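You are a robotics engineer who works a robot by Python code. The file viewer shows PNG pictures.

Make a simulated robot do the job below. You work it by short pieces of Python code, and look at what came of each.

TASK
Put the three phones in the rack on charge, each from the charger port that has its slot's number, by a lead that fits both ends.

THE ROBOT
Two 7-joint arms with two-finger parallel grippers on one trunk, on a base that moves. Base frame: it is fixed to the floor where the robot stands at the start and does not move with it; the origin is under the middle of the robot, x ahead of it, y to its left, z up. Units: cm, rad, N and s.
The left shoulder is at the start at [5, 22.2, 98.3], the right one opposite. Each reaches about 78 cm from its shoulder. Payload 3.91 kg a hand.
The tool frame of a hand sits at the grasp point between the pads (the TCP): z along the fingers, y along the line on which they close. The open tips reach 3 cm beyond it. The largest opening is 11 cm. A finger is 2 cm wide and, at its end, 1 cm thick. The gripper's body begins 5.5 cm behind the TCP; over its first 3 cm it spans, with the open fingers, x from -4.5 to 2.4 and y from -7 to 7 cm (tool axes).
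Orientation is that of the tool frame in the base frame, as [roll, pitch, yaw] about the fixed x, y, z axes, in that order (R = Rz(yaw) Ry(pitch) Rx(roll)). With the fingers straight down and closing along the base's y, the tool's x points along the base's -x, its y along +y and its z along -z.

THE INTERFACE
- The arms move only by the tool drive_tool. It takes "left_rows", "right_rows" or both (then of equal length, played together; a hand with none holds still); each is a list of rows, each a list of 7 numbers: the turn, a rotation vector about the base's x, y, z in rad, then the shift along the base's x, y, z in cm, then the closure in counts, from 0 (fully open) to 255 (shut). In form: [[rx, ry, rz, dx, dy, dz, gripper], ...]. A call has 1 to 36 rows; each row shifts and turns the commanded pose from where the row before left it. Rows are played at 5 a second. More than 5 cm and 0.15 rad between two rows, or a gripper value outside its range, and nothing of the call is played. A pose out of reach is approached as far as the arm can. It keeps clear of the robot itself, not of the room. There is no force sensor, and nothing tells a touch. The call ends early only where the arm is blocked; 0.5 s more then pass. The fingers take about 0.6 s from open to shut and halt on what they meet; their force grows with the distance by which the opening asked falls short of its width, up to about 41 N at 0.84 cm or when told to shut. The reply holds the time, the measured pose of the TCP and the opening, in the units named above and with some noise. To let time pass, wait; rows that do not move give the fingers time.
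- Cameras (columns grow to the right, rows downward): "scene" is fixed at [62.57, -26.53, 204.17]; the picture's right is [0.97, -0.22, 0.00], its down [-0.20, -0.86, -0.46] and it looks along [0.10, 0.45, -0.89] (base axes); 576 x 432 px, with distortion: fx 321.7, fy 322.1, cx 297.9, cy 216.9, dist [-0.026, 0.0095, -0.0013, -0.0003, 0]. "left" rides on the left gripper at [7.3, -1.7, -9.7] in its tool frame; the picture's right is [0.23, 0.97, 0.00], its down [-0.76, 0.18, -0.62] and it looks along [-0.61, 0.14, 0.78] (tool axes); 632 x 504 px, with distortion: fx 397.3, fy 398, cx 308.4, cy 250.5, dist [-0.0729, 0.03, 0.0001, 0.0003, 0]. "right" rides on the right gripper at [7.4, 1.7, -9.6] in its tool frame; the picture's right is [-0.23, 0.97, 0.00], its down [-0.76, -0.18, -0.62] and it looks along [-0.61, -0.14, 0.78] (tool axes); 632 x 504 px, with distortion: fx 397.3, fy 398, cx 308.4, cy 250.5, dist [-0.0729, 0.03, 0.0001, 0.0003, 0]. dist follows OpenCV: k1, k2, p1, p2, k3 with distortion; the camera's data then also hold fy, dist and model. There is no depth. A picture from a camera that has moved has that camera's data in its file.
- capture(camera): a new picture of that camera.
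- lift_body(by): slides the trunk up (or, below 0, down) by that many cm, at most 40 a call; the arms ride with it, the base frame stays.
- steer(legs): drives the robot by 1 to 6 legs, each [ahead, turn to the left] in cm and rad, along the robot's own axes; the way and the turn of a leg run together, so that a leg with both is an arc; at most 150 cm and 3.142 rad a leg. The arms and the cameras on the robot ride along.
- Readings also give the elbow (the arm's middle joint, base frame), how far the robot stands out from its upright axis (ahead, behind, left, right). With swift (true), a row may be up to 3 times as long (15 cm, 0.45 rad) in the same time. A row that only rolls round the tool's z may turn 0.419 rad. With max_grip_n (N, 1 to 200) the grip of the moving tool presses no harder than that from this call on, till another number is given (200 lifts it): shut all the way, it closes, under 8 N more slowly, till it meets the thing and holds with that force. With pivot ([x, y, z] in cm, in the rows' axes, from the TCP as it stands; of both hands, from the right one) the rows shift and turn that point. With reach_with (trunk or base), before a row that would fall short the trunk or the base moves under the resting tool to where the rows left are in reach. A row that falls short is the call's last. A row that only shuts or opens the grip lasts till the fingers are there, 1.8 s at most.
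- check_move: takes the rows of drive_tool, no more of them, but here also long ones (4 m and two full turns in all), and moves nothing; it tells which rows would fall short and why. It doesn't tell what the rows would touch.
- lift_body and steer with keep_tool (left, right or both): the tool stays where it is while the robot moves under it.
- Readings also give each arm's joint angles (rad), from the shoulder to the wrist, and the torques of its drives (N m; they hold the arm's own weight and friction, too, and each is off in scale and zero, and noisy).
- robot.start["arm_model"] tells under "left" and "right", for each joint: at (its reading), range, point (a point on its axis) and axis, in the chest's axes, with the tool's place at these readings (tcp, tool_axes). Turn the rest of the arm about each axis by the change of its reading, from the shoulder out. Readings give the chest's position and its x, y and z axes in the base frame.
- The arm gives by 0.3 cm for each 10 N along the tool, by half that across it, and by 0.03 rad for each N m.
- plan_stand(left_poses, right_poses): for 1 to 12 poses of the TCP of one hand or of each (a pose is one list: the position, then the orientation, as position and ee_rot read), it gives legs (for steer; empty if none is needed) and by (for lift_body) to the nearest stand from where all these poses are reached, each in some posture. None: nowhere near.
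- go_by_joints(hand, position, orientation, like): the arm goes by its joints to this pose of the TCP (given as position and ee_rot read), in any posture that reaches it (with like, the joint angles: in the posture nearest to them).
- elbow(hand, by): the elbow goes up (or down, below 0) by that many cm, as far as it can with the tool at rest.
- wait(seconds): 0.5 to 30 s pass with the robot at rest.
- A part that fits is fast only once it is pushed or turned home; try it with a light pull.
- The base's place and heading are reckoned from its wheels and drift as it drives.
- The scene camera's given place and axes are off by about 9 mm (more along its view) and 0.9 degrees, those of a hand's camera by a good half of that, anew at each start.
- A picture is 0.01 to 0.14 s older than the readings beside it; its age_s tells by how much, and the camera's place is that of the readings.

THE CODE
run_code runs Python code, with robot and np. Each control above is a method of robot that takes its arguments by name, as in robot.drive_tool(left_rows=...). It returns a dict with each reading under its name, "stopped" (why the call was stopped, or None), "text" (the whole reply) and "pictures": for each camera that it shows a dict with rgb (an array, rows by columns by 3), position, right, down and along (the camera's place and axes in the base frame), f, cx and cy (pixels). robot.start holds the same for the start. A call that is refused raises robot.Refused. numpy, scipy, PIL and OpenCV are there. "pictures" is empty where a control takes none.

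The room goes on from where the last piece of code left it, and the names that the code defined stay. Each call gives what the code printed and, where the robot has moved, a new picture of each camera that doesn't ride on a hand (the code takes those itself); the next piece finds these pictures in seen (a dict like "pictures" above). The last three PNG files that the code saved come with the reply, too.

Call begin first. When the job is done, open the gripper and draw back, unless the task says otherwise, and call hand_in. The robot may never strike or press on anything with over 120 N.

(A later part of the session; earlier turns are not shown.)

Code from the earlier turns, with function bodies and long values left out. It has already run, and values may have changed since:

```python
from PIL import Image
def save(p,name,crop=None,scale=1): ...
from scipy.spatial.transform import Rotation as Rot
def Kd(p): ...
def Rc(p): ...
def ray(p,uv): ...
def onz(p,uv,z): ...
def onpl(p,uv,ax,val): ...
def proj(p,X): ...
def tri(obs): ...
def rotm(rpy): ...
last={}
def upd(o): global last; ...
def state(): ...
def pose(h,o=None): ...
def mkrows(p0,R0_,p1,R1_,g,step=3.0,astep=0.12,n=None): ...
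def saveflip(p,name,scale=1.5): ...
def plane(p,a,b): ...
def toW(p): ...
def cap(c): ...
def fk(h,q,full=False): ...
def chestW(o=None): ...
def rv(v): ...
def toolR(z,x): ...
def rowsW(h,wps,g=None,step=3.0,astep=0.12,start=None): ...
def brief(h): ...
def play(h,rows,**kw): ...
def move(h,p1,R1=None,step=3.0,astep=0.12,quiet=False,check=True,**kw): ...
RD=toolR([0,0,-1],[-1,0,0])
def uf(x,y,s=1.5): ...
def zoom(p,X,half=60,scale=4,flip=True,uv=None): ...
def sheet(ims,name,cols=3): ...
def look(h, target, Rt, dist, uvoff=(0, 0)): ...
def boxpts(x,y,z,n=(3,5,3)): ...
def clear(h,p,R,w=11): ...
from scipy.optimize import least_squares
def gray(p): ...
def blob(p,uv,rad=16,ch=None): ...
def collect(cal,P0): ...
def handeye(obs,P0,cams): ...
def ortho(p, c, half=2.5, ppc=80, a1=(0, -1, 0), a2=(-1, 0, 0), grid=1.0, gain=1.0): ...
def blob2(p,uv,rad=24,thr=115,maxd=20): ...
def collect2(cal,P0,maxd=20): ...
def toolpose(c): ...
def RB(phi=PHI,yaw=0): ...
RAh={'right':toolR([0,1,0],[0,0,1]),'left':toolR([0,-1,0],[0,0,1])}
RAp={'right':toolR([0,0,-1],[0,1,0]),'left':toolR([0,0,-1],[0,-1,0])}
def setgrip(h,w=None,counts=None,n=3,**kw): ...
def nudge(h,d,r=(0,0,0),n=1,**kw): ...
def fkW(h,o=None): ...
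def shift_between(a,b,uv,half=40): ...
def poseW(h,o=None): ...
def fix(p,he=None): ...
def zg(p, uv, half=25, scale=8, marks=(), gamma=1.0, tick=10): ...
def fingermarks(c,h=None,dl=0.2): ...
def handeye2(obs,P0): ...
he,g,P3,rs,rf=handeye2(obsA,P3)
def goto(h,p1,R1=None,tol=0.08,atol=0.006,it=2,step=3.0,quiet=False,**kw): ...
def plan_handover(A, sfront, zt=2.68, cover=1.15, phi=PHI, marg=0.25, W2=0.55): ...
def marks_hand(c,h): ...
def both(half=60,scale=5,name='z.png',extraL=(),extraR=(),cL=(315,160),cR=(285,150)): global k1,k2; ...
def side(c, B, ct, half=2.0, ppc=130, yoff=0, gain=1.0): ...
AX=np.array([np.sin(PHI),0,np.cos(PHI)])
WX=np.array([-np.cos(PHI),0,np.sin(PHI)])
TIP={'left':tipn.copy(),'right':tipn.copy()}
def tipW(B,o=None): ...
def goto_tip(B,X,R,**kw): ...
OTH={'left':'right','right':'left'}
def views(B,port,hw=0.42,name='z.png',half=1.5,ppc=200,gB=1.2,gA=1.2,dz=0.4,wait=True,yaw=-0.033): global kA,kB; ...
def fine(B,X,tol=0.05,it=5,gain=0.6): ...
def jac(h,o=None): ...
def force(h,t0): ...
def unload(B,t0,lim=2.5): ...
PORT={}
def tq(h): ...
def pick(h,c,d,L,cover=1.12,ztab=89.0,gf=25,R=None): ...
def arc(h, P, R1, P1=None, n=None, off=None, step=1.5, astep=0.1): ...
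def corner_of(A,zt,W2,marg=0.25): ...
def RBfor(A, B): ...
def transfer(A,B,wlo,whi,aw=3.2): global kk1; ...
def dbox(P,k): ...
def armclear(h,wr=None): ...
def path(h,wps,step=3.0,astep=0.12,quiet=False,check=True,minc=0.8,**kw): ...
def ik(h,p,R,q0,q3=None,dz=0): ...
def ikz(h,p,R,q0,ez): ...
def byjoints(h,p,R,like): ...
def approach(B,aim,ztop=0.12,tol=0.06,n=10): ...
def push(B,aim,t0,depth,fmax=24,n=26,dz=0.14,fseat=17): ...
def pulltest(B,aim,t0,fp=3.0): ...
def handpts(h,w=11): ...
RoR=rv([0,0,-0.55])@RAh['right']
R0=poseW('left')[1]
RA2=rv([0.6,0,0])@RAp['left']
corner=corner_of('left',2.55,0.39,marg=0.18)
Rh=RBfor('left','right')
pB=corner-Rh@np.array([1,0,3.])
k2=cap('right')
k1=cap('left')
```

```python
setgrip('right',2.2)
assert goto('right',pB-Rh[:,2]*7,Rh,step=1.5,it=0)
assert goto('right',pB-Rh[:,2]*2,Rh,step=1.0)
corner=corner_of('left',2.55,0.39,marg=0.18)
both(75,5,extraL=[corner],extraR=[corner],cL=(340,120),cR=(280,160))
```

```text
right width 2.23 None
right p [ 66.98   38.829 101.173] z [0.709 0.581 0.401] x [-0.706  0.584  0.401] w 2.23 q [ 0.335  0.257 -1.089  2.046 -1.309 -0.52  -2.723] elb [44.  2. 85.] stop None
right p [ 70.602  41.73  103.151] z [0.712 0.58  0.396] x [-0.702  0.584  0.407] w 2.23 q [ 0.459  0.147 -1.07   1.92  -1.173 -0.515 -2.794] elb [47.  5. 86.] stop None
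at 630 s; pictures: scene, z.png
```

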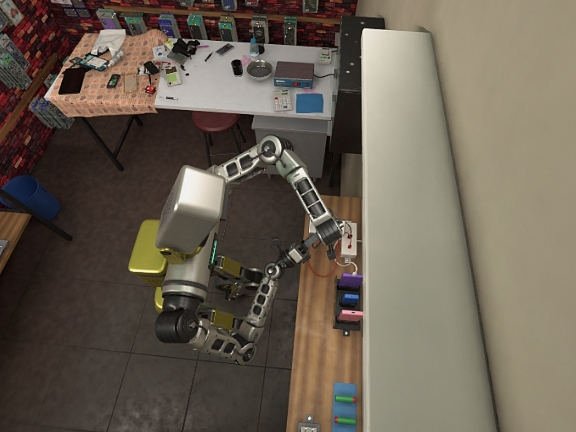

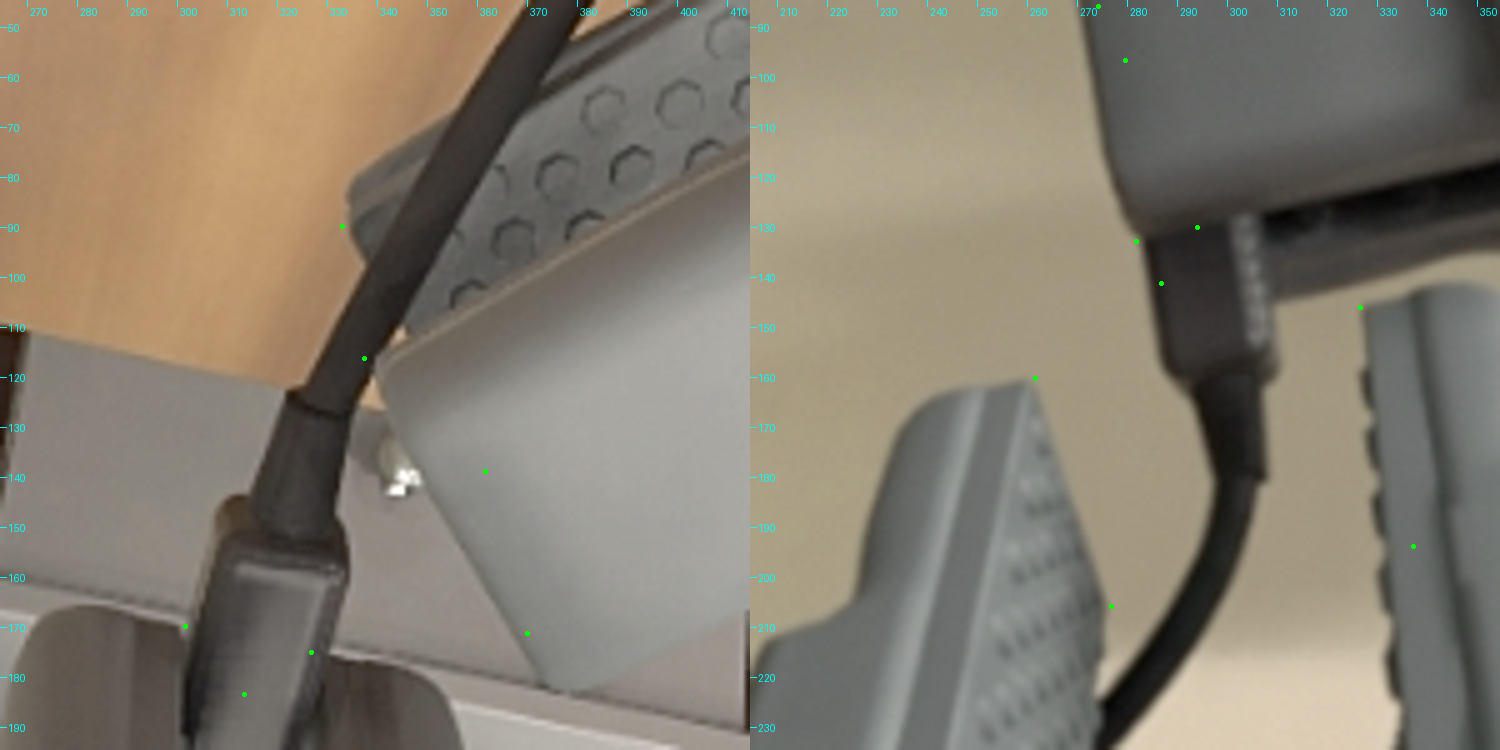

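```python
pB=corner-Rh@np.array([1,0,3.])
assert goto('right',pB,Rh,step=0.5)
state(); print(corner_of('left',2.55,0.39,marg=0.18)-(poseW('right')[0]+poseW('right')[1]@np.array([1,0,3.])))
ka=cap('left'); kb=cap('right')
assert transfer('left','right',0.68,0.92,aw=2.8)
state(); k1=cap('left');k2=cap('right')
tipn_P=np.array([1,0,3.])+AX*2.0
TIP['right']=tipn_P.copy()
sheet([zg(ka,(320,150),65,4,gamma=1.3),zg(kb,(290,170),65,4,gamma=1.3),side(k1,'right',tipn_P-AX*0.8,gain=1.4),zg(k2,(290,140),65,4,[proj(fix(k2),tipW('right'))],1.3)],'z.png',2)
```

```text
right p [ 72.026  42.872 103.952] z [0.712 0.58  0.396] x [-0.702  0.585  0.405] w 2.23 q [ 0.508  0.105 -1.063  1.862 -1.14  -0.511 -2.805] elb [49.  6. 87.] stop None
[-0.018 -0.025 -0.08 ]
right width 0.78 None
left width 2.77 None
right width 0.78 None
left p [ 73.55   43.241 113.21 ] z [-0.003  0.562 -0.827] x [-0.002 -0.827 -0.562] w 2.77 q [ 2.325  0.126 -2.124  1.346  2.037 -1.895  2.454] elb [ 55.  54. 132.] stop None
at 640 s; pictures: scene, z.png
```

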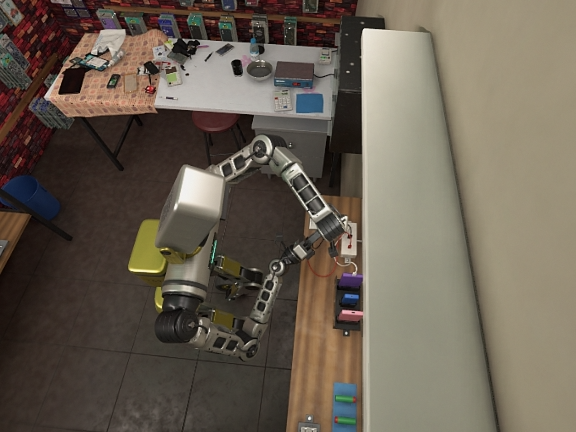

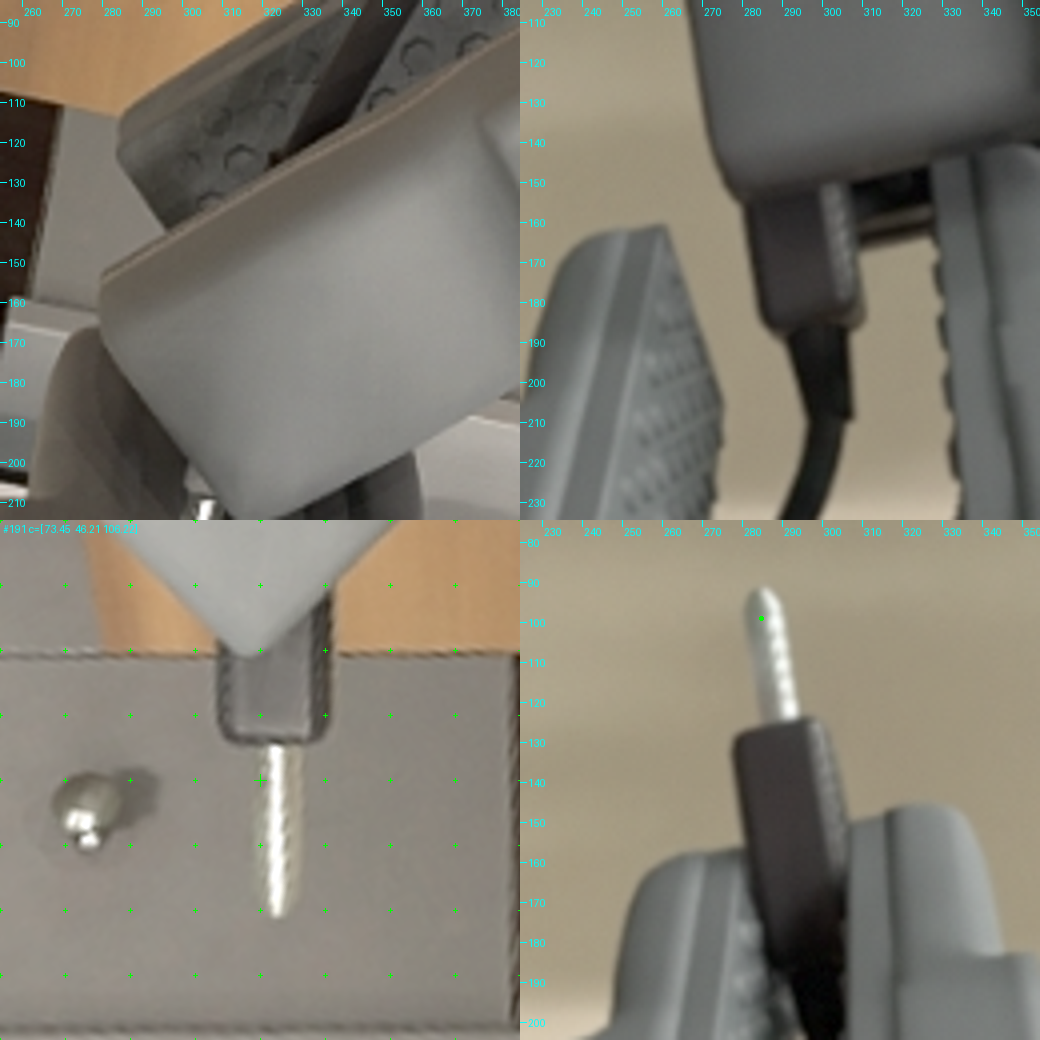

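```python
TIP['right']=tipn_P+AX*0.33+WX*0.08
assert path('left',[([68,52,114],rv([0.2,0,0])@RAp['left']),([62,56,110],RAp['left'])],step=2)
def arcwps(h,P,R1,P1=None,n=None,start=None):
    p,R=start or poseW(h); P=np.array(P,float); P1=P if P1 is None else np.array(P1,float); loc=R.T@(P-p); r=Rot.from_matrix(R1@R.T).as_rotvec()
    n=n or max(1,int(np.ceil(np.linalg.norm(r)/0.3)))
    return [(P+(P1-P)*i/n-rv(r*i/n)@R@loc,rv(r*i/n)@R) for i in range(1,n+1)]
Rb=RB(yaw=-0.02)
wp=arcwps('right',tipW('right'),Rb,[74,32,104])
print(robot.check_move(right_rows=rowsW('right',wp,astep=0.1))['text'])
q=np.array(last['right_joint angles'])
for p_,R_ in wp:
    q,e,Q=ik('right',p_,R_,q); print(q,round(e,2))
```

```text
left p [ 61.926  55.861 110.029] z [ 0.007  0.005 -1.   ] x [-0.003 -1.    -0.005] w 2.77 q [ 2.517  1.04  -2.077  2.047  2.107 -1.674  2.466] elb [ 43.  77. 125.] stop None
right hand would fall short: row 19, 20, 21, 22, 23, 24 (row 19: joint 1, 3, 7 at its end (1 is at the shoulder); short by 0.3 cm and 0.07 rad; another posture of the arm reaches the last pose; with reach_with the robot looks for a place from which the rows are in reach)
[ 0.915  0.36  -1.347  2.037 -0.662 -0.782 -3.002] 0.0
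[ 1.396  0.481 -1.661  2.155 -0.31  -0.931 -3.002] 0.0
[ 1.845  0.48  -1.926  2.213  0.015 -0.916 -3.002] 0.0
[ 2.264  0.368 -2.167  2.214  0.306 -0.771 -3.002] 0.0
[ 2.629  0.138 -2.381  2.169  0.54  -0.515 -3.002] 0.0
[ 2.918 -0.18  -2.552  2.094  0.698 -0.187 -3.002] 0.0
[ 2.967 -0.3   -2.566  2.111  0.639 -0.202 -3.002] 3.25
[ 2.967 -0.397 -2.566  2.134  0.568 -0.269 -3.002] 6.96
at 642 s; pictures: scene
```

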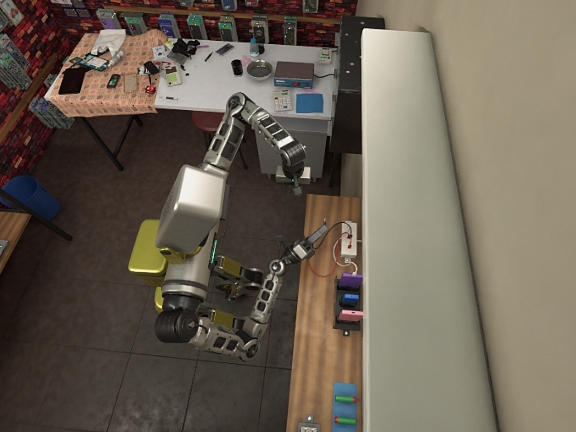

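```python
def wristpath(h,qT,tipT,n=12):
    q0=np.array(last[h+'_joint angles']); c,Rch=chestW(); tip0=tipW(h); q=q0.copy(); out=[]
    for i in range(1,n+1):
        t=i/n; qi=q0+(qT-q0)*t; tp=tip0+(np.array(tipT)-tip0)*t
        def res(x):
            p,R=fk(h,np.r_[x,qi[4:]]); return np.r_[Rch@(p+R@TIP[h])+c-tp,2*(x-qi[:4])]
        x=least_squares(res,q[:4]).x; q=np.r_[x,qi[4:]]; p,R=fk(h,q); u_,_,vt=np.linalg.svd(Rch@R)
        out.append((Rch@p+c,u_@vt)); print(q,out[-1][0].round(1),out[-1][1][:,2].round(2),out[-1][1][:,0].round(2))
    return out
tipT=np.array([74,32,104.])
qT,e,Q=ikz('right',tipT-Rb@TIP['right'],Rb,np.array([1.6,0.2,-1.4,2,-2,1.5,-1.4]),114); print(qT,e)
wp=wristpath('right',qT,tipT)
print(robot.check_move(right_rows=rowsW('right',wp,astep=0.14))['text'],len(rowsW('right',wp,astep=0.14)))
```

```text
[ 1.613  0.169 -1.252  1.909 -2.248  1.941 -1.62 ] 4.5911809197322214e-14
[ 0.555  0.221 -1.021  1.86  -1.24  -0.302 -2.703] [ 72.8  41.2 104. ] [0.6  0.69 0.41] [-0.8   0.55  0.24]
[ 0.63   0.327 -0.982  1.859 -1.331 -0.098 -2.604] [ 73.6  39.6 104.5] [0.48 0.8  0.37] [-0.87  0.49  0.07]
[ 0.731  0.421 -0.957  1.86  -1.423  0.106 -2.506] [ 74.2  38.1 105.2] [0.37 0.89 0.26] [-0.91  0.41 -0.1 ]
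[ 0.854  0.494 -0.95   1.866 -1.515  0.31  -2.407] [ 74.6  36.8 106.1] [0.3  0.95 0.1 ] [-0.91  0.31 -0.25]
[ 0.988  0.54  -0.958  1.877 -1.606  0.514 -2.309] [ 74.8  35.8 107. ] [ 0.27  0.96 -0.09] [-0.9   0.21 -0.37]
[ 1.122  0.556 -0.978  1.892 -1.698  0.718 -2.21 ] [ 74.8  35.  107.9] [ 0.27  0.92 -0.28] [-0.88  0.12 -0.46]
[ 1.25   0.544 -1.008  1.911 -1.79   0.921 -2.112] [ 74.5  34.3 108.6] [ 0.32  0.83 -0.45] [-0.86  0.05 -0.51]
[ 1.365  0.506 -1.047  1.93  -1.881  1.125 -2.014] [ 74.2  33.8 109.1] [ 0.39  0.71 -0.59] [-0.83 -0.01 -0.56]
[ 1.464  0.446 -1.093  1.947 -1.973  1.329 -1.915] [ 73.7  33.3 109.4] [ 0.48  0.55 -0.68] [-0.81 -0.04 -0.59]
[ 1.54   0.367 -1.144  1.955 -2.065  1.533 -1.817] [ 73.3  32.9 109.5] [ 0.57  0.38 -0.73] [-0.78 -0.04 -0.63]
[ 1.59   0.273 -1.199  1.947 -2.157  1.737 -1.718] [ 72.8  32.5 109.4] [ 0.65  0.19 -0.74] [-0.75 -0.03 -0.67]
[ 1.613  0.169 -1.252  1.909 -2.248  1.941 -1.62 ] [ 72.5  32.  109.2] [ 0.71 -0.01 -0.71] [-0.71  0.01 -0.71]
every row is in reach 24
at 642 s; pictures: scene
```

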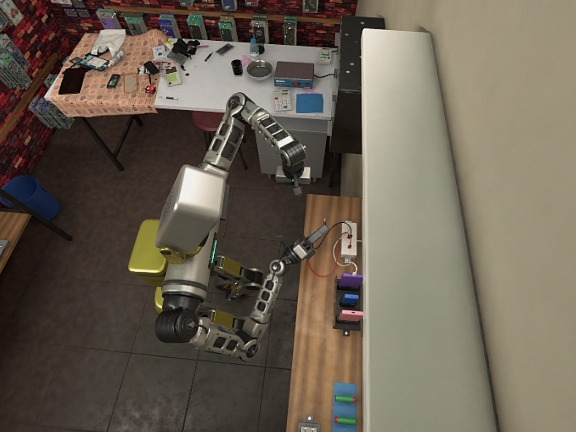

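```python
assert path('right',wp,astep=0.1,step=1.5)
state(); k2=cap('right'); saveflip(k2,'r.png',1.3)
```

```text
right p [ 72.559  32.037 109.105] z [ 0.705 -0.013 -0.709] x [-0.709  0.016 -0.705] w 0.78 q [ 1.943  0.225 -1.564  1.908 -1.974  1.646 -1.442] elb [ 61.   4. 123.] stop None
at 650 s; pictures: scene, r.png
```

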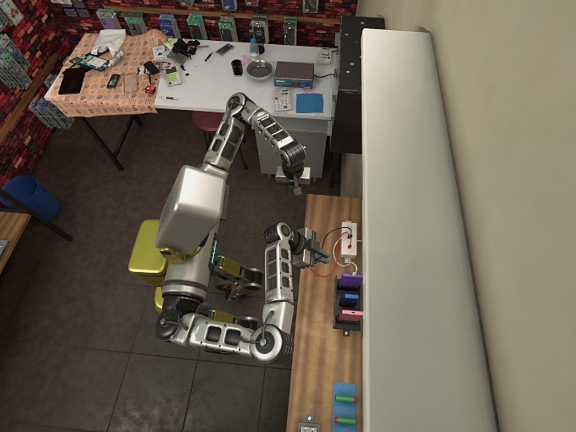

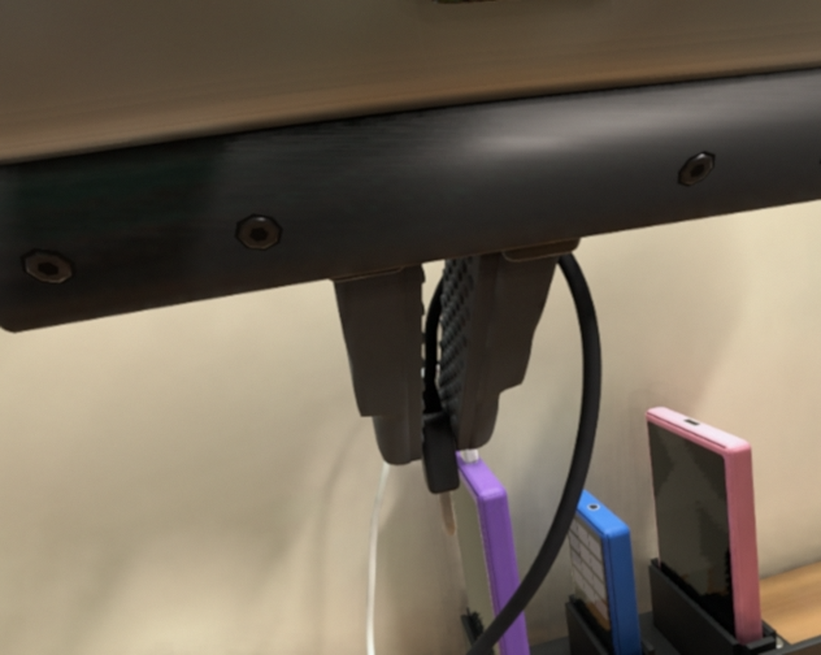

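```python
assert goto_tip('right',[76,23,101.5],Rb,step=1.2,it=0)
setgrip('left',9)
assert path('left',[([60,46,106],rv([0,0,0.0])@rv([0,-0.15,0])@RD)],step=2,astep=0.12)
state(); k1=cap('left'); saveflip(k1,'l.png',1.3); k2=cap('right'); saveflip(k2,'r.png',1.3)
uv=blob2(k2,proj(fix(k2),P3['bl']),thr=100,maxd=25); print(uv,proj(fix(k2),P3['bl']))
```

```text
right p [ 74.469  23.043 106.609] z [ 0.71  -0.012 -0.704] x [-0.704  0.013 -0.71 ] w 0.78 q [ 1.894  0.541 -1.621  2.098 -2.063  1.55  -1.538] elb [ 59.  -6. 120.] stop None
left width 9.02 None
left p [ 60.085  45.914 106.097] z [ 0.15   0.002 -0.989] x [-0.989  0.004 -0.15 ] w 9.02 q [ 2.321  0.846 -1.862  2.271  1.979 -1.457  1.323] elb [ 48.  73. 126.] stop None
[306.077  99.345] [304.045 100.825]
at 657 s; pictures: scene, l.png, r.png
```

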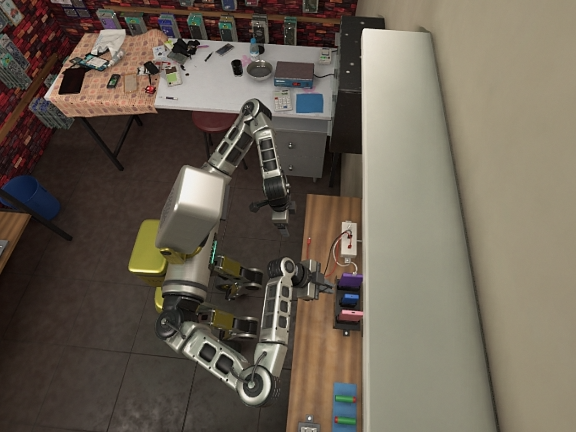

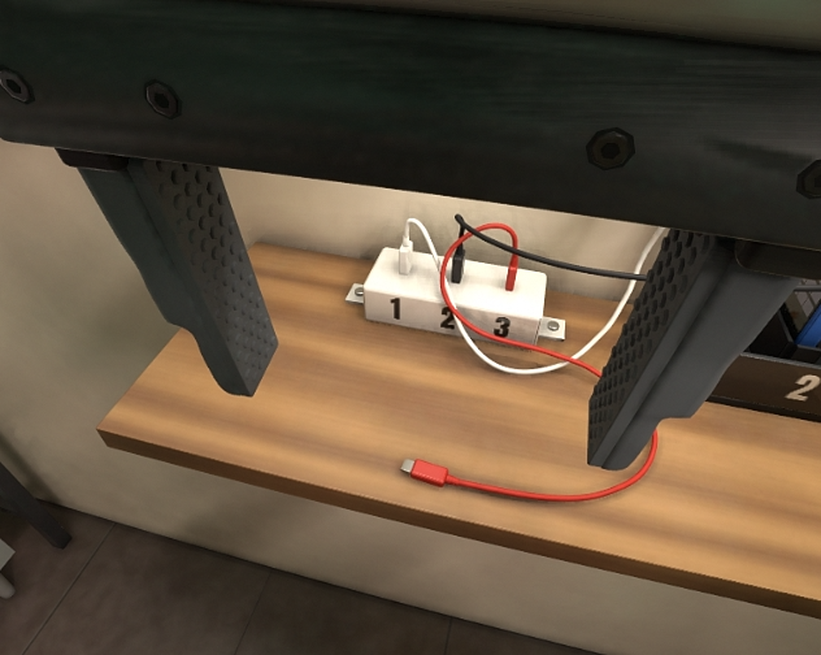

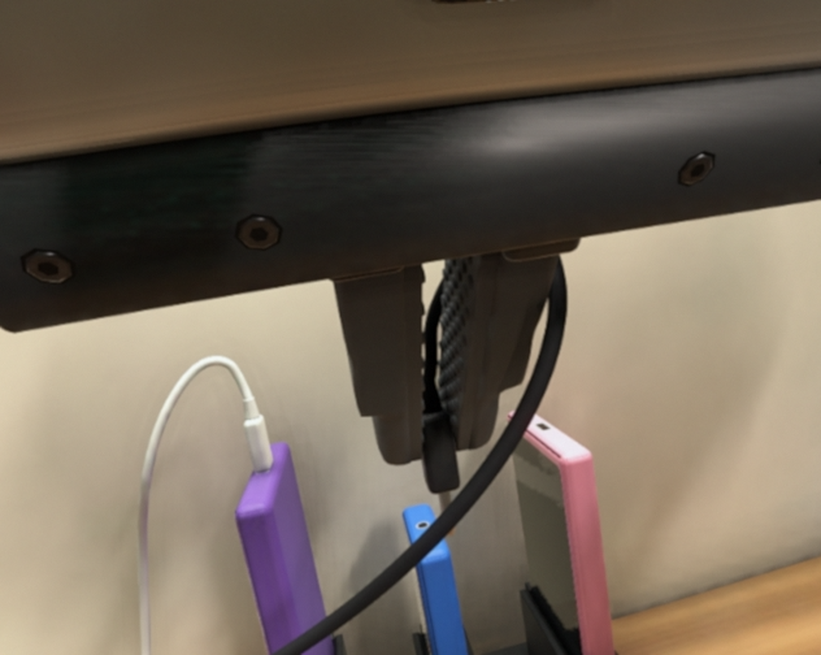

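```python
PORT['bl']=onz(fix(k2),uv,97.85); print(PORT['bl'])
PORT['bl']=np.array([83.9,22.75,97.85]); tfree=tq('right')
assert goto_tip('right',PORT['bl']+np.array([0,0,1.6]),Rb,step=1.0)
for pit in(0.0,0.2,0.35):
  Rt=rv([0,0,0.87])@rv([pit,0,0])@RAh['left']
  for ez in(120,110,100,92):
    q,e,Q=ikz('left',[71,32,97],Rt,np.array([1.5,0.9,-1.5,2.1,2.0,-.6,1.9]) if ez>105 else np.array([0.4,0.9,-.4,2.1,2.0,-.6,1.9]),ez); print(pit,q,round(e,2),Q[3].round(0),Q[5].round(0))
state(); k2=cap('right'); saveflip(k2,'r.png',1.3)
```

```text
[83.962 22.822 97.85 ]
right p [ 82.374  22.836 104.57 ] z [ 0.709 -0.012 -0.705] x [-0.705  0.013 -0.709] w 0.78 q [ 1.817  0.497 -1.669  1.82  -2.136  1.386 -1.709] elb [ 60.  -4. 119.] stop None
0.0 [ 1.893  0.372 -2.566  2.239  2.47   1.301  2.475] 0.08 [ 60.  62. 119.] [56. 44. 97.]
0.0 [ 1.53   0.687 -2.147  2.238  2.412  1.007  2.098] 0.0 [ 56.  70. 110.] [56. 44. 97.]
0.0 [ 0.991  0.805 -1.558  2.238  2.5    0.734  1.671] 0.0 [ 51.  72. 100.] [56. 44. 97.]
0.0 [ 0.521  0.709 -1.045  2.238  2.766  0.552  1.138] 0.0 [45. 70. 92.] [56. 44. 97.]
0.2 [ 1.928  0.496 -2.434  2.294  2.699  1.03   2.29 ] 0.0 [ 58.  65. 120.] [ 57.  44. 101.]
0.2 [ 1.516  0.748 -1.982  2.294  2.81   0.864  1.8  ] 0.0 [ 55.  71. 110.] [ 57.  44. 101.]
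0.2 [ 1.067  0.804 -1.546  2.286  2.862  0.78   1.441] 0.82 [ 52.  72. 101.] [ 56.  44. 100.]
0.2 [ 0.11   0.165 -0.423  2.286  0.438 -0.941  3.002] 0.4 [38. 56. 83.] [ 57.  44. 101.]
0.35 [ 1.977  0.529 -2.397  2.299  2.862  0.88   2.203] 0.72 [ 57.  66. 121.] [ 57.  44. 103.]
0.35 [ 1.651  0.72  -2.104  2.292  2.862  0.833  1.874] 1.87 [ 56.  71. 113.] [ 57.  44. 101.]
0.35 [ 0.198  0.072 -0.396  2.292  0.408 -1.239  3.002] 0.66 [40. 54. 83.] [ 58.  44. 104.]
0.35 [ 0.18   0.061 -0.397  2.299  0.389 -1.232  3.002] 0.32 [40. 53. 83.] [ 58.  44. 104.]
at 660 s; pictures: scene, r.png
```

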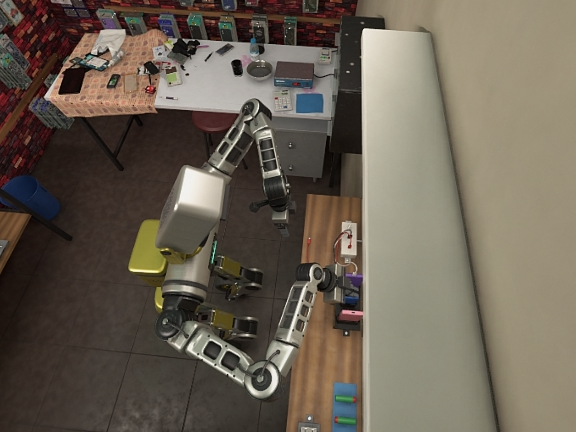

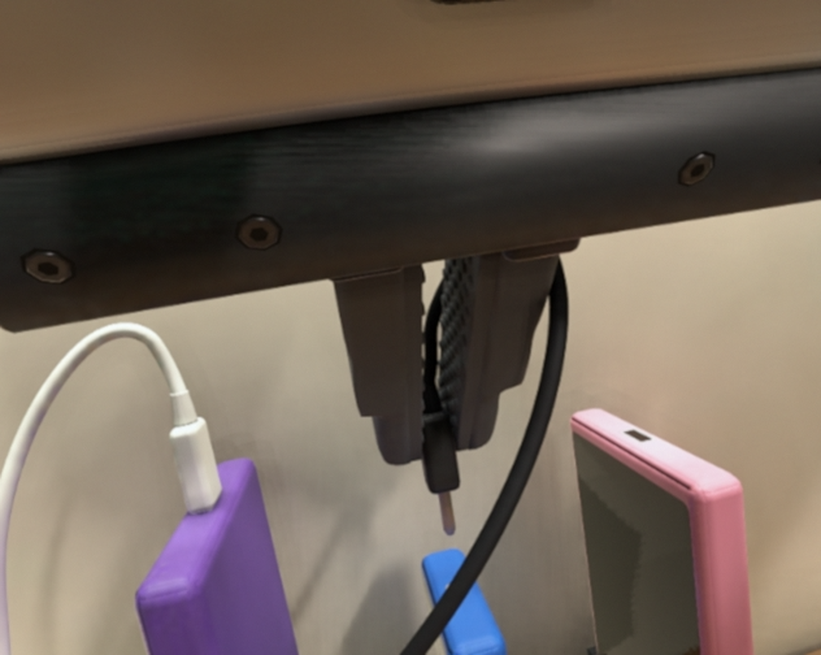

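```python
def handgap():
    P_=[handpts(h,last[h+'_gripper_width'])@poseW(h)[1].T+poseW(h)[0] for h in('left','right')]
    return np.linalg.norm(P_[0][:,None]-P_[1][None],axis=2).min()
def gapto(h,p,R,dzB=0):
    o=OTH[h]; A_=handpts(h,last[h+'_gripper_width'])@R.T+p; B_=handpts(o,last[o+'_gripper_width'])@poseW(o)[1].T+poseW(o)[0]+np.array([0,0,dzB])
    return np.linalg.norm(A_[:,None]-B_[None],axis=2).min()
setgrip('left',6)
RoL2=RB(np.radians(30),yaw=-0.75); po=np.array([73,35.5,99.5])
print(gapto('left',po,RoL2),gapto('left',po,RoL2,-3),clear('left',po,RoL2,6))
assert path('left',[([66,43,104],RoL2),(po,RoL2)],step=1.5,astep=0.1)
assert goto_tip('right',PORT['bl']+np.array([0,0,0.6]),Rb,step=0.6)
views('right',PORT['bl'],hw=0.0,yaw=-0.02,gB=1.0,gA=1.0,dz=0.6); saveflip(kA,'l.png',1.3); print(fix(kA)['position'])
```

```text
left width 6.03 None
4.0733225886204245 3.0148554970729324 {}
left p [73.246 35.598 99.539] z [ 0.36  -0.339 -0.869] x [-0.637  0.591 -0.495] w 6.03 q [ 1.951  0.635 -1.871  1.986  1.524 -0.951  0.637] elb [ 56.  69. 121.] stop None
right p [ 82.436  22.787 103.692] z [ 0.707 -0.016 -0.707] x [-0.707  0.011 -0.707] w 0.78 q [ 1.805  0.497 -1.679  1.822 -2.149  1.382 -1.702] elb [ 60.  -5. 118.] stop None
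tip-port [0.015 0.038 0.68 ] tq [14.97 -0.63  5.38 -0.88 -0.6  -0.23  0.2 ]
[ 64.158  41.826 103.893]
at 668 s; pictures: scene, z.png, l.png
```

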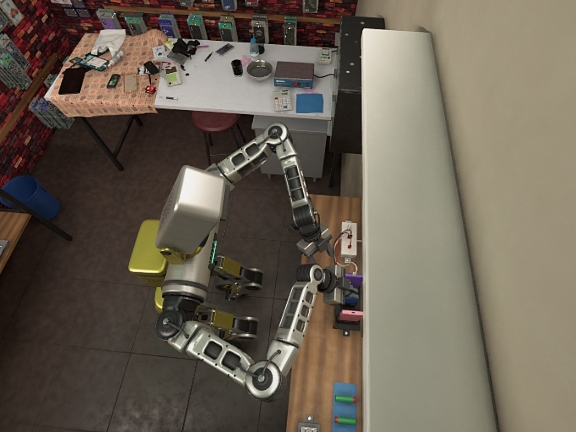

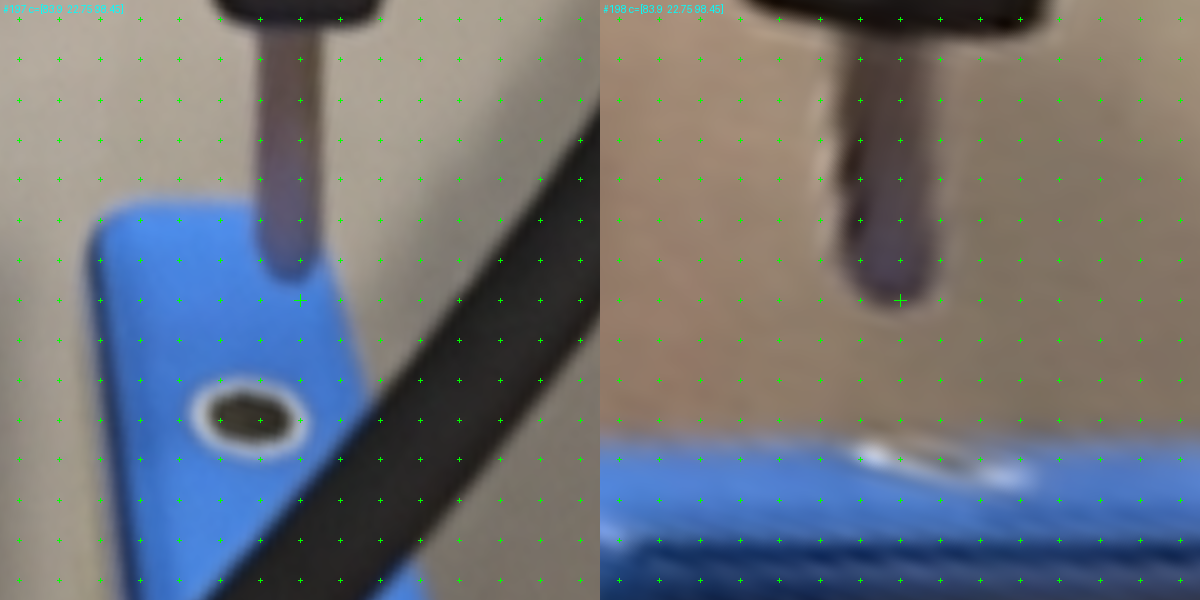

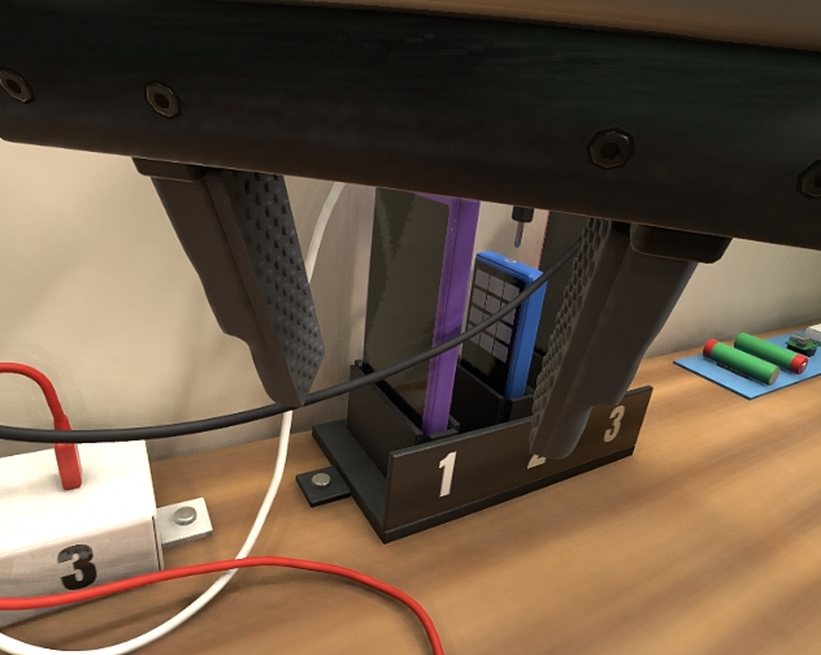

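```python
aim=tipW('right')+np.array([0.035,0.195,-0.71]); print(aim); t1=tq('right')
nudge('right',(0.03,0.17,-0.25),n=3)
t0=approach('right',aim,ztop=0.16)
views('right',PORT['bl'],hw=0.0,yaw=-0.02,gB=1.0,gA=1.0,dz=0.6)
```

```text
[83.95  22.983 97.82 ]
[-0.019  0.01   0.199]
[ 0.018 -0.044  0.073]
tip-port [0.068 0.189 0.053] tq [15.3  -0.31  5.49 -0.88 -0.59 -0.22  0.18]
at 670 s; pictures: scene, z.png
```

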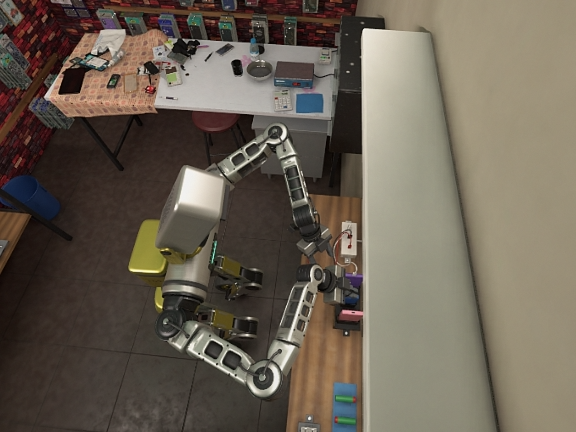

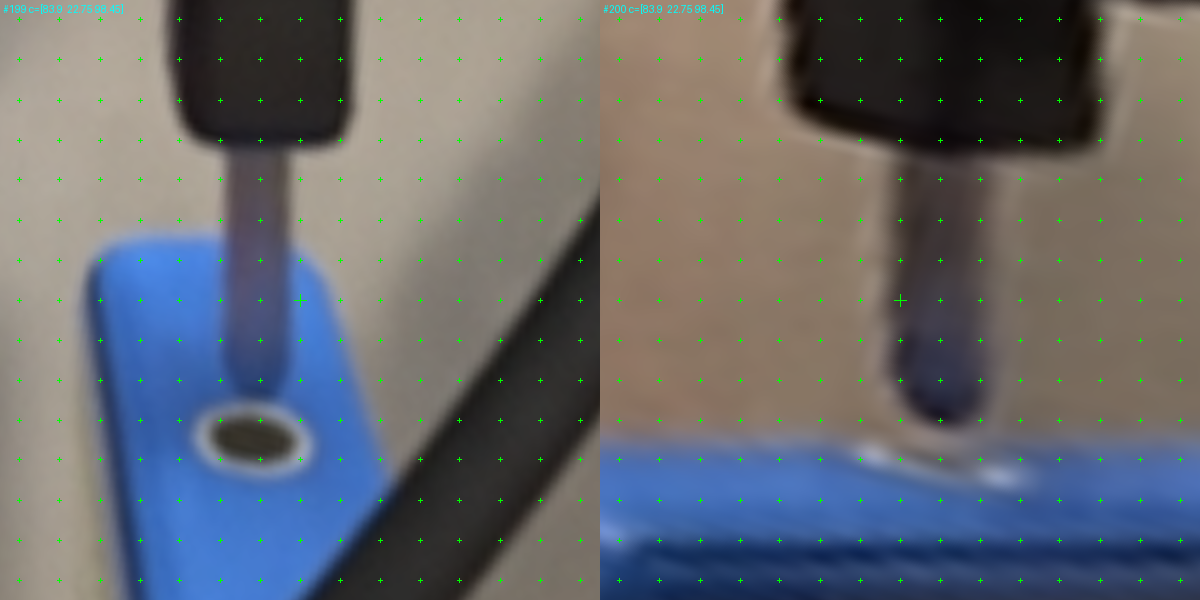

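```python
aim=tipW('right')+np.array([-0.03,0.015,-0.18]); t0=(t1+tq('right'))/2
push('right',aim,t0,1.25,n=30)
views('right',PORT['bl'],hw=0.0,yaw=-0.02,gB=1.2,gA=1.2,dz=0.6)
```

```text
[ 0.018 -0.011  0.014] F [-0.5 -0.3  0.5] 0.78
[ 0.109 -0.166  0.028] F [-0.6 -0.2  0.5] 0.78
[-0.033 -0.035 -0.115] F [-0.2  0.2  0.1] 0.78
[-0.075 -0.022 -0.32 ] F [0.4 0.1 1.2] 0.78
[-0.022 -0.025 -0.34 ] F [-0.5 -0.2  2.8] 0.78
[-0.039  0.014 -0.506] F [-0.5 -0.2  4.2] 0.78
[ 0.001  0.032 -0.686] F [-0.1 -0.3  3.1] 0.78
[-0.018  0.045 -0.763] F [-0.1 -0.3  4. ] 0.78
[-0.018  0.048 -0.815] F [-0.3 -0.5  5.3] 0.78
[-0.007  0.008 -0.806] F [-0.3  0.2  6.4] 0.78
[-0.075  0.014 -0.838] F [-0.2 -0.1  7.9] 0.78
[-0.034 -0.035 -0.892] F [-0.6 -0.7  9.4] 0.78
[-0.111  0.072 -0.999] F [-0.8 -1.  10.9] 0.78
[-0.085  0.077 -1.254] F [-0.4 -0.7  8.3] 0.78
[-0.04   0.076 -1.327] F [-0.8 -0.9  9.1] 0.78
[-0.079  0.116 -1.304] F [-0.6 -1.  10. ] 0.78
[-0.09   0.048 -1.369] F [-0.8 -1.  12.9] 0.78
[-0.055  0.044 -1.34 ] F [-0.2 -0.7 12.5] 0.78
[ 0.021  0.166 -1.423] F [-2.3 -0.7 15.7] 0.78
[ 0.014  0.201 -1.416] F [-1.2 -1.2 16.9] 0.78
[-0.017  0.223 -1.484] F [-1.9 -1.1 19.1] 0.78
tip-port [ 0.009  0.414 -1.585] tq [ 4.82 -0.77 -0.94  0.6   1.94 -0.16  0.23]
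at 680 s; pictures: scene, z.png
```

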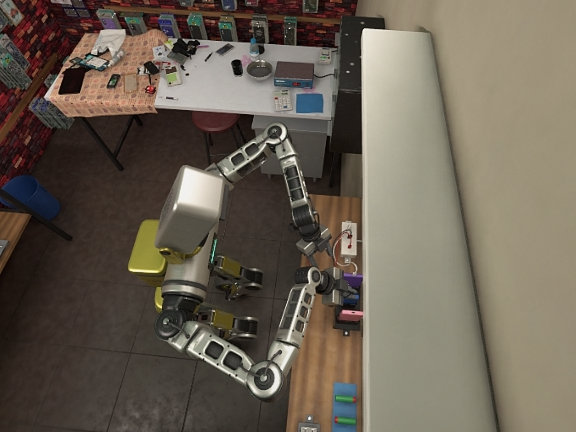

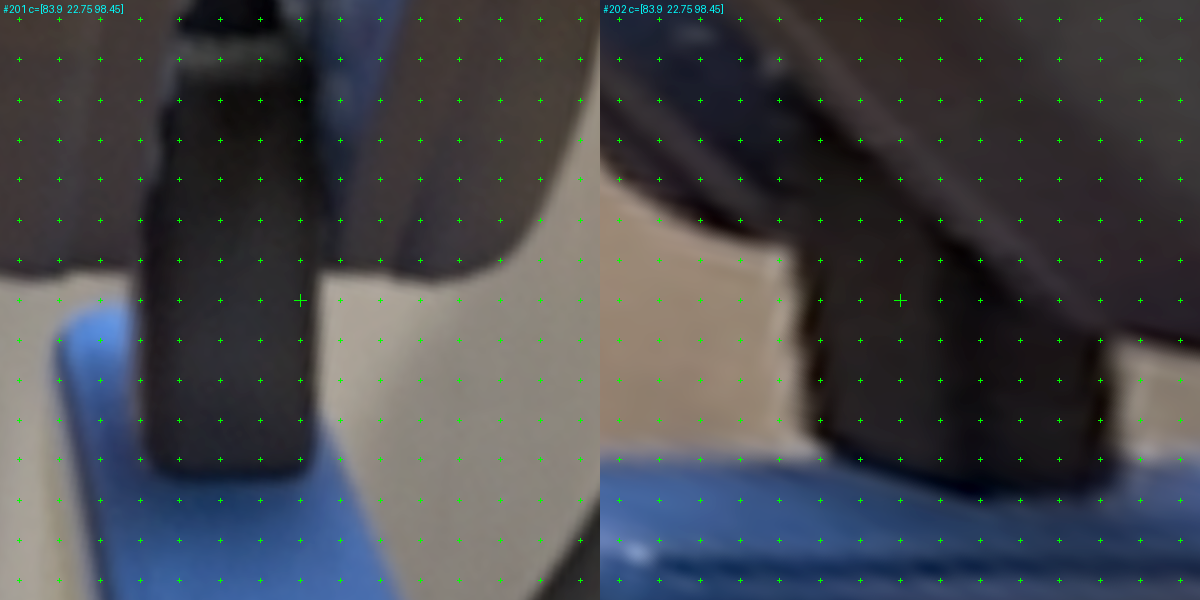

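```python
unload('right',t0)
setgrip('right',1.7)
p,R=poseW('right'); ims=[]
for d in ([-2,0,1.6],[-4,0,3.2],[-7,0,5.5]):
    goto('right',p+np.array(d),step=0.5,it=0,quiet=True); state(); print(force('right',t0).round(1)); c=cap('right'); ims.append(Image.fromarray(c['rgb']).rotate(180).crop((120,170,540,504)))
sheet(ims,'y.png',3); k1=cap('left'); saveflip(k1,'l.png',1.3)
```

```text
unloaded 5 [1.6 0.3 1.5] [83.941 23.066 96.338]
right width 1.69 None
[ 0.4  0.6 -0.4]
[-0.6  0.3  1. ]
[-1.8  0.1  2.2]
at 690 s; pictures: scene, y.png, l.png
```

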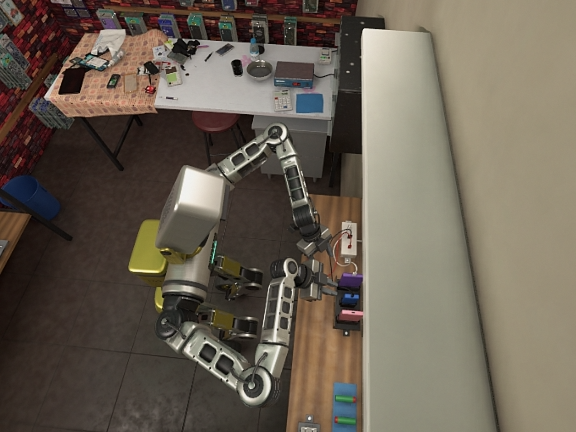

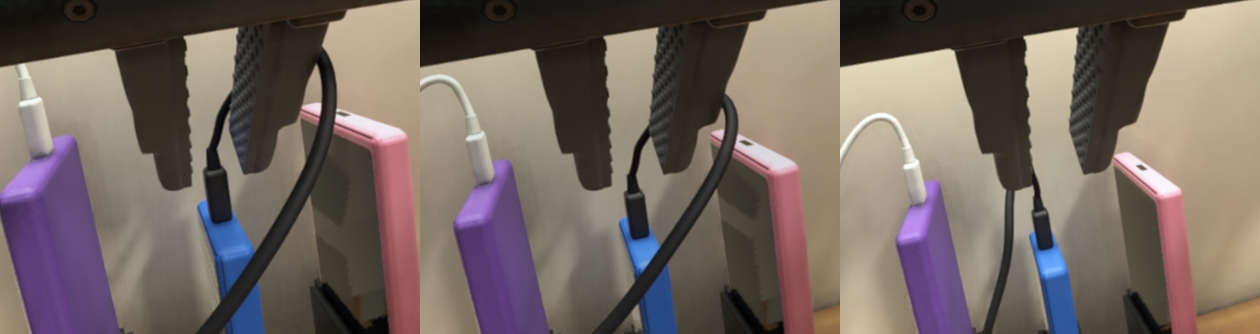

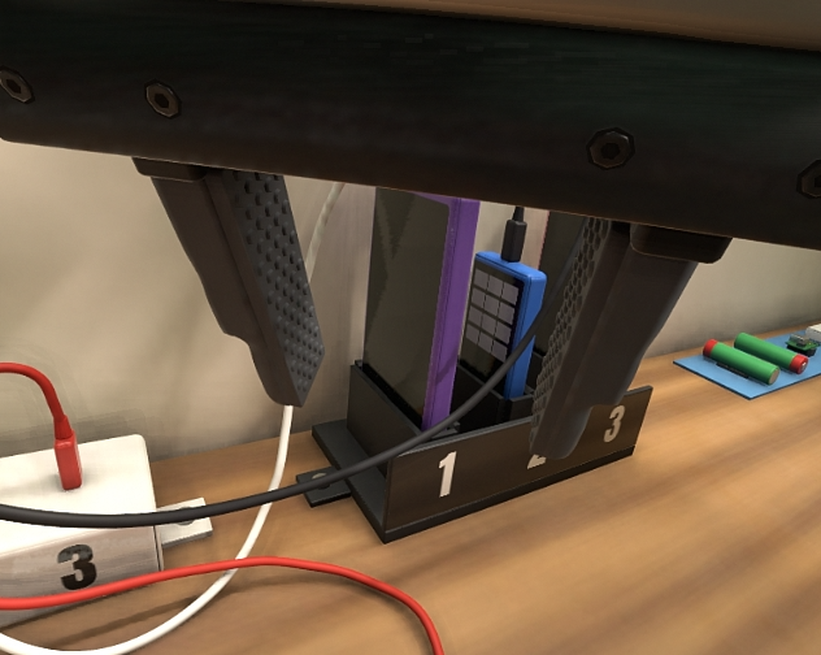

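```python
assert path('left',[([66,46,106],RoL2),([60,62,112],RD)],step=2,astep=0.12); print(armclear('left'))
assert path('right',[([68,22,111],RB()),([66,26,108],RD)],step=2,astep=0.12)
q=np.array(last['right_joint angles'])
for yaw,p_ in[(-1,[66,30,104]),(-2,[66,34,102]),(-3,[66,38,100]),(-4,[67,42,98]),(-4.71,[69.6,47.7,93]),(-4.71,[69.6,47.7,89])]:
    q,e,Q=ik('right',p_,rv([0,0,yaw])@RD,q); print(q,round(e,2),Q[3].round(0))
wp=[(np.array(p_),rv([0,0,yaw])@RD) for yaw,p_ in[(-1.2,[66,30,104]),(-2.4,[66,35,102]),(-3.6,[66,40,100]),(-4.712,[68.5,46,96])]]
print(robot.check_move(right_rows=rowsW('right',wp,astep=0.149))['text'])
```

```text
left p [ 59.895  62.061 111.854] z [ 0.003 -0.008 -1.   ] x [-1.     0.003 -0.003] w 6.03 q [ 2.382  1.264 -1.819  2.021  2.035 -1.927  0.794] elb [ 40.  80. 120.] stop None
{'cabinet': 12.0, 'wall': 23.5, 'shelf': 20.3, 'bench': 36.2, 'purple': 41.8, 'pink': 50.9, 'rack': 46.6}
right p [ 65.917  26.001 107.976] z [-0.    -0.005 -1.   ] x [-1.    -0.003  0.   ] w 1.69 q [ 1.859  0.396 -1.415  1.772 -1.251  1.777 -1.698] elb [ 61.  -1. 121.] stop None
[ 1.872  0.288 -1.556  1.735 -1.269  1.621 -0.668] 0.0 [ 61.   2. 121.]
[ 1.921  0.154 -1.673  1.645 -1.228  1.502  0.336] 0.0 [ 61.   6. 122.]
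[ 1.975  0.004 -1.796  1.53  -1.15   1.382  1.315] 0.0 [ 61.  10. 124.]
[ 2.015 -0.169 -1.93   1.348 -1.025  1.285  2.231] 0.0 [ 60.  15. 124.]
[ 1.816 -0.401 -1.962  0.946 -1.09   1.328  2.827] 0.0 [ 59.  21. 118.]
[ 1.695 -0.401 -1.949  0.931 -1.214  1.306  2.847] 0.0 [ 60.  21. 115.]
every row is in reach
at 697 s; pictures: scene
```

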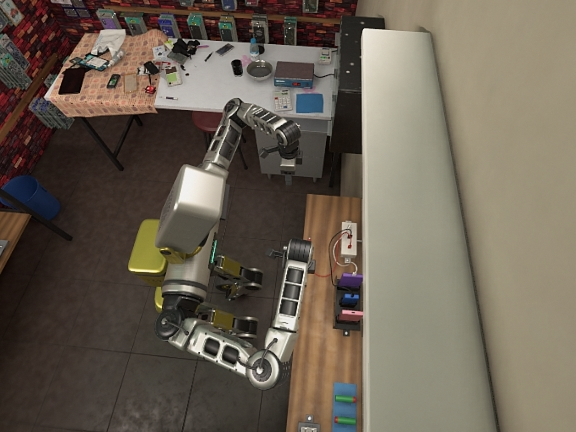

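```python
setgrip('right',2.8)
assert path('right',wp,astep=0.149)
state(); n1=cap('right'); save(n1,'r.png',None,1.2)
X=np.array([69.4,46.6,86.65]); sheet([ortho(n1,X,3,80)],'z.png')
```

```text
right width 2.8 None
right p [68.545 45.986 95.838] z [-0.009  0.    -1.   ] x [-0.003 -1.    -0.   ] w 2.8 q [ 1.991 -0.354 -2.042  1.086 -0.895  1.269  2.824] elb [ 59.  20. 123.] stop None
at 706 s; pictures: scene, r.png, z.png
```

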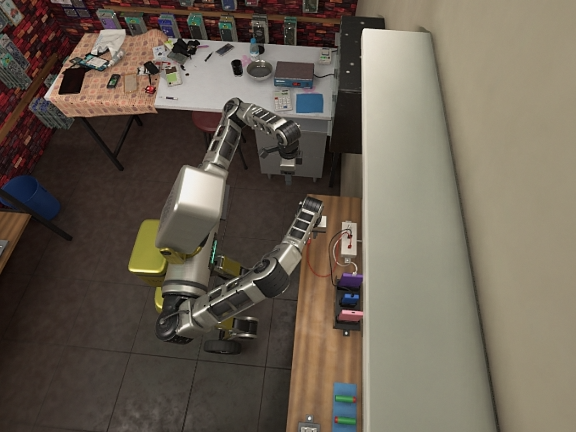

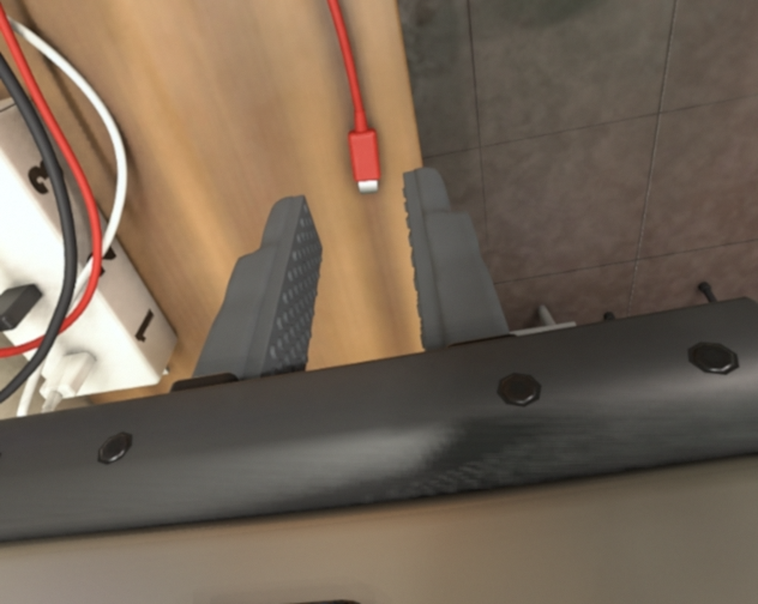

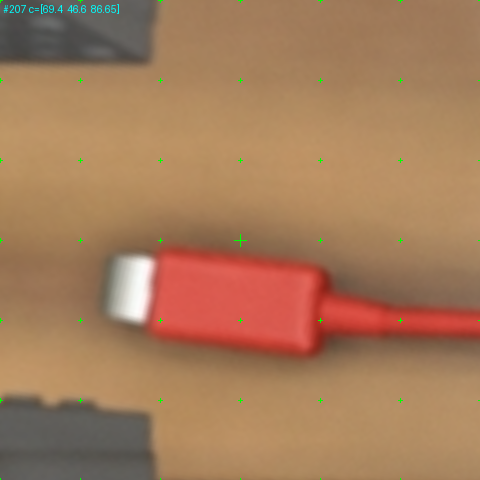

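```python
Rk=toolR([0,0,-1],[-0.07,-1,0]); pk=np.array([68.7,47.55,89])
for ez in(120,116,112,108):
    q,e,Q=ikz('right',pk,Rk,np.array(last['right_joint angles']),ez); print(q,round(e,2),Q[3].round(0))
print(robot.check_move(right_rows=rowsW('right',[(pk+np.array([0,0,3]),Rk),(pk,Rk)],step=1))['text'])
```

```text
[ 1.832 -0.401 -2.092  1.047 -1.015  1.169  2.93 ] 0.57 [ 59.  21. 118.]
[ 1.753 -0.401 -2.002  0.99  -1.137  1.26   2.942] 0.0 [ 60.  21. 116.]
[ 1.585 -0.352 -1.751  0.99  -1.457  1.423  2.989] 0.0 [ 60.  20. 112.]
[ 1.421 -0.342 -1.513  0.99  -1.748  1.583  2.984] 0.0 [ 60.  20. 108.]
every row is in reach
at 706 s; pictures: scene
```

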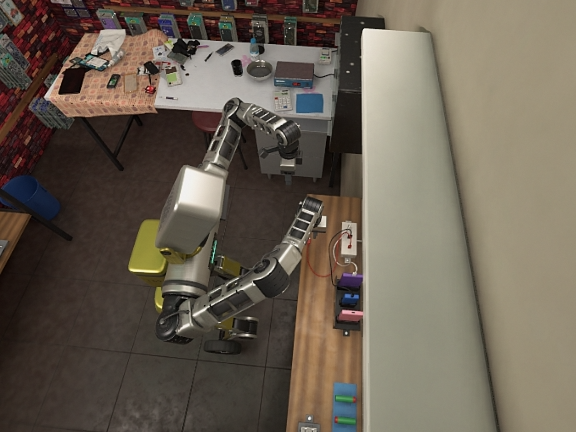

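```python
Rk=toolR([0,0,-1],[-0.02,-1,0])
assert goto('right',[68.65,47.3,92],Rk,step=1,it=0)
state(); n2=cap('right'); X=np.array([68.6,46.6,86.65]); sheet([ortho(n2,X,2.5,80)],'z.png')
```

```text
right p [68.64  47.498 92.06 ] z [ 0.001 -0.002 -1.   ] x [-0.015 -1.     0.002] w 2.8 q [ 1.878 -0.414 -2.061  1.009 -0.977  1.243  2.852] elb [ 59.  22. 119.] stop None
at 708 s; pictures: scene, z.png
```

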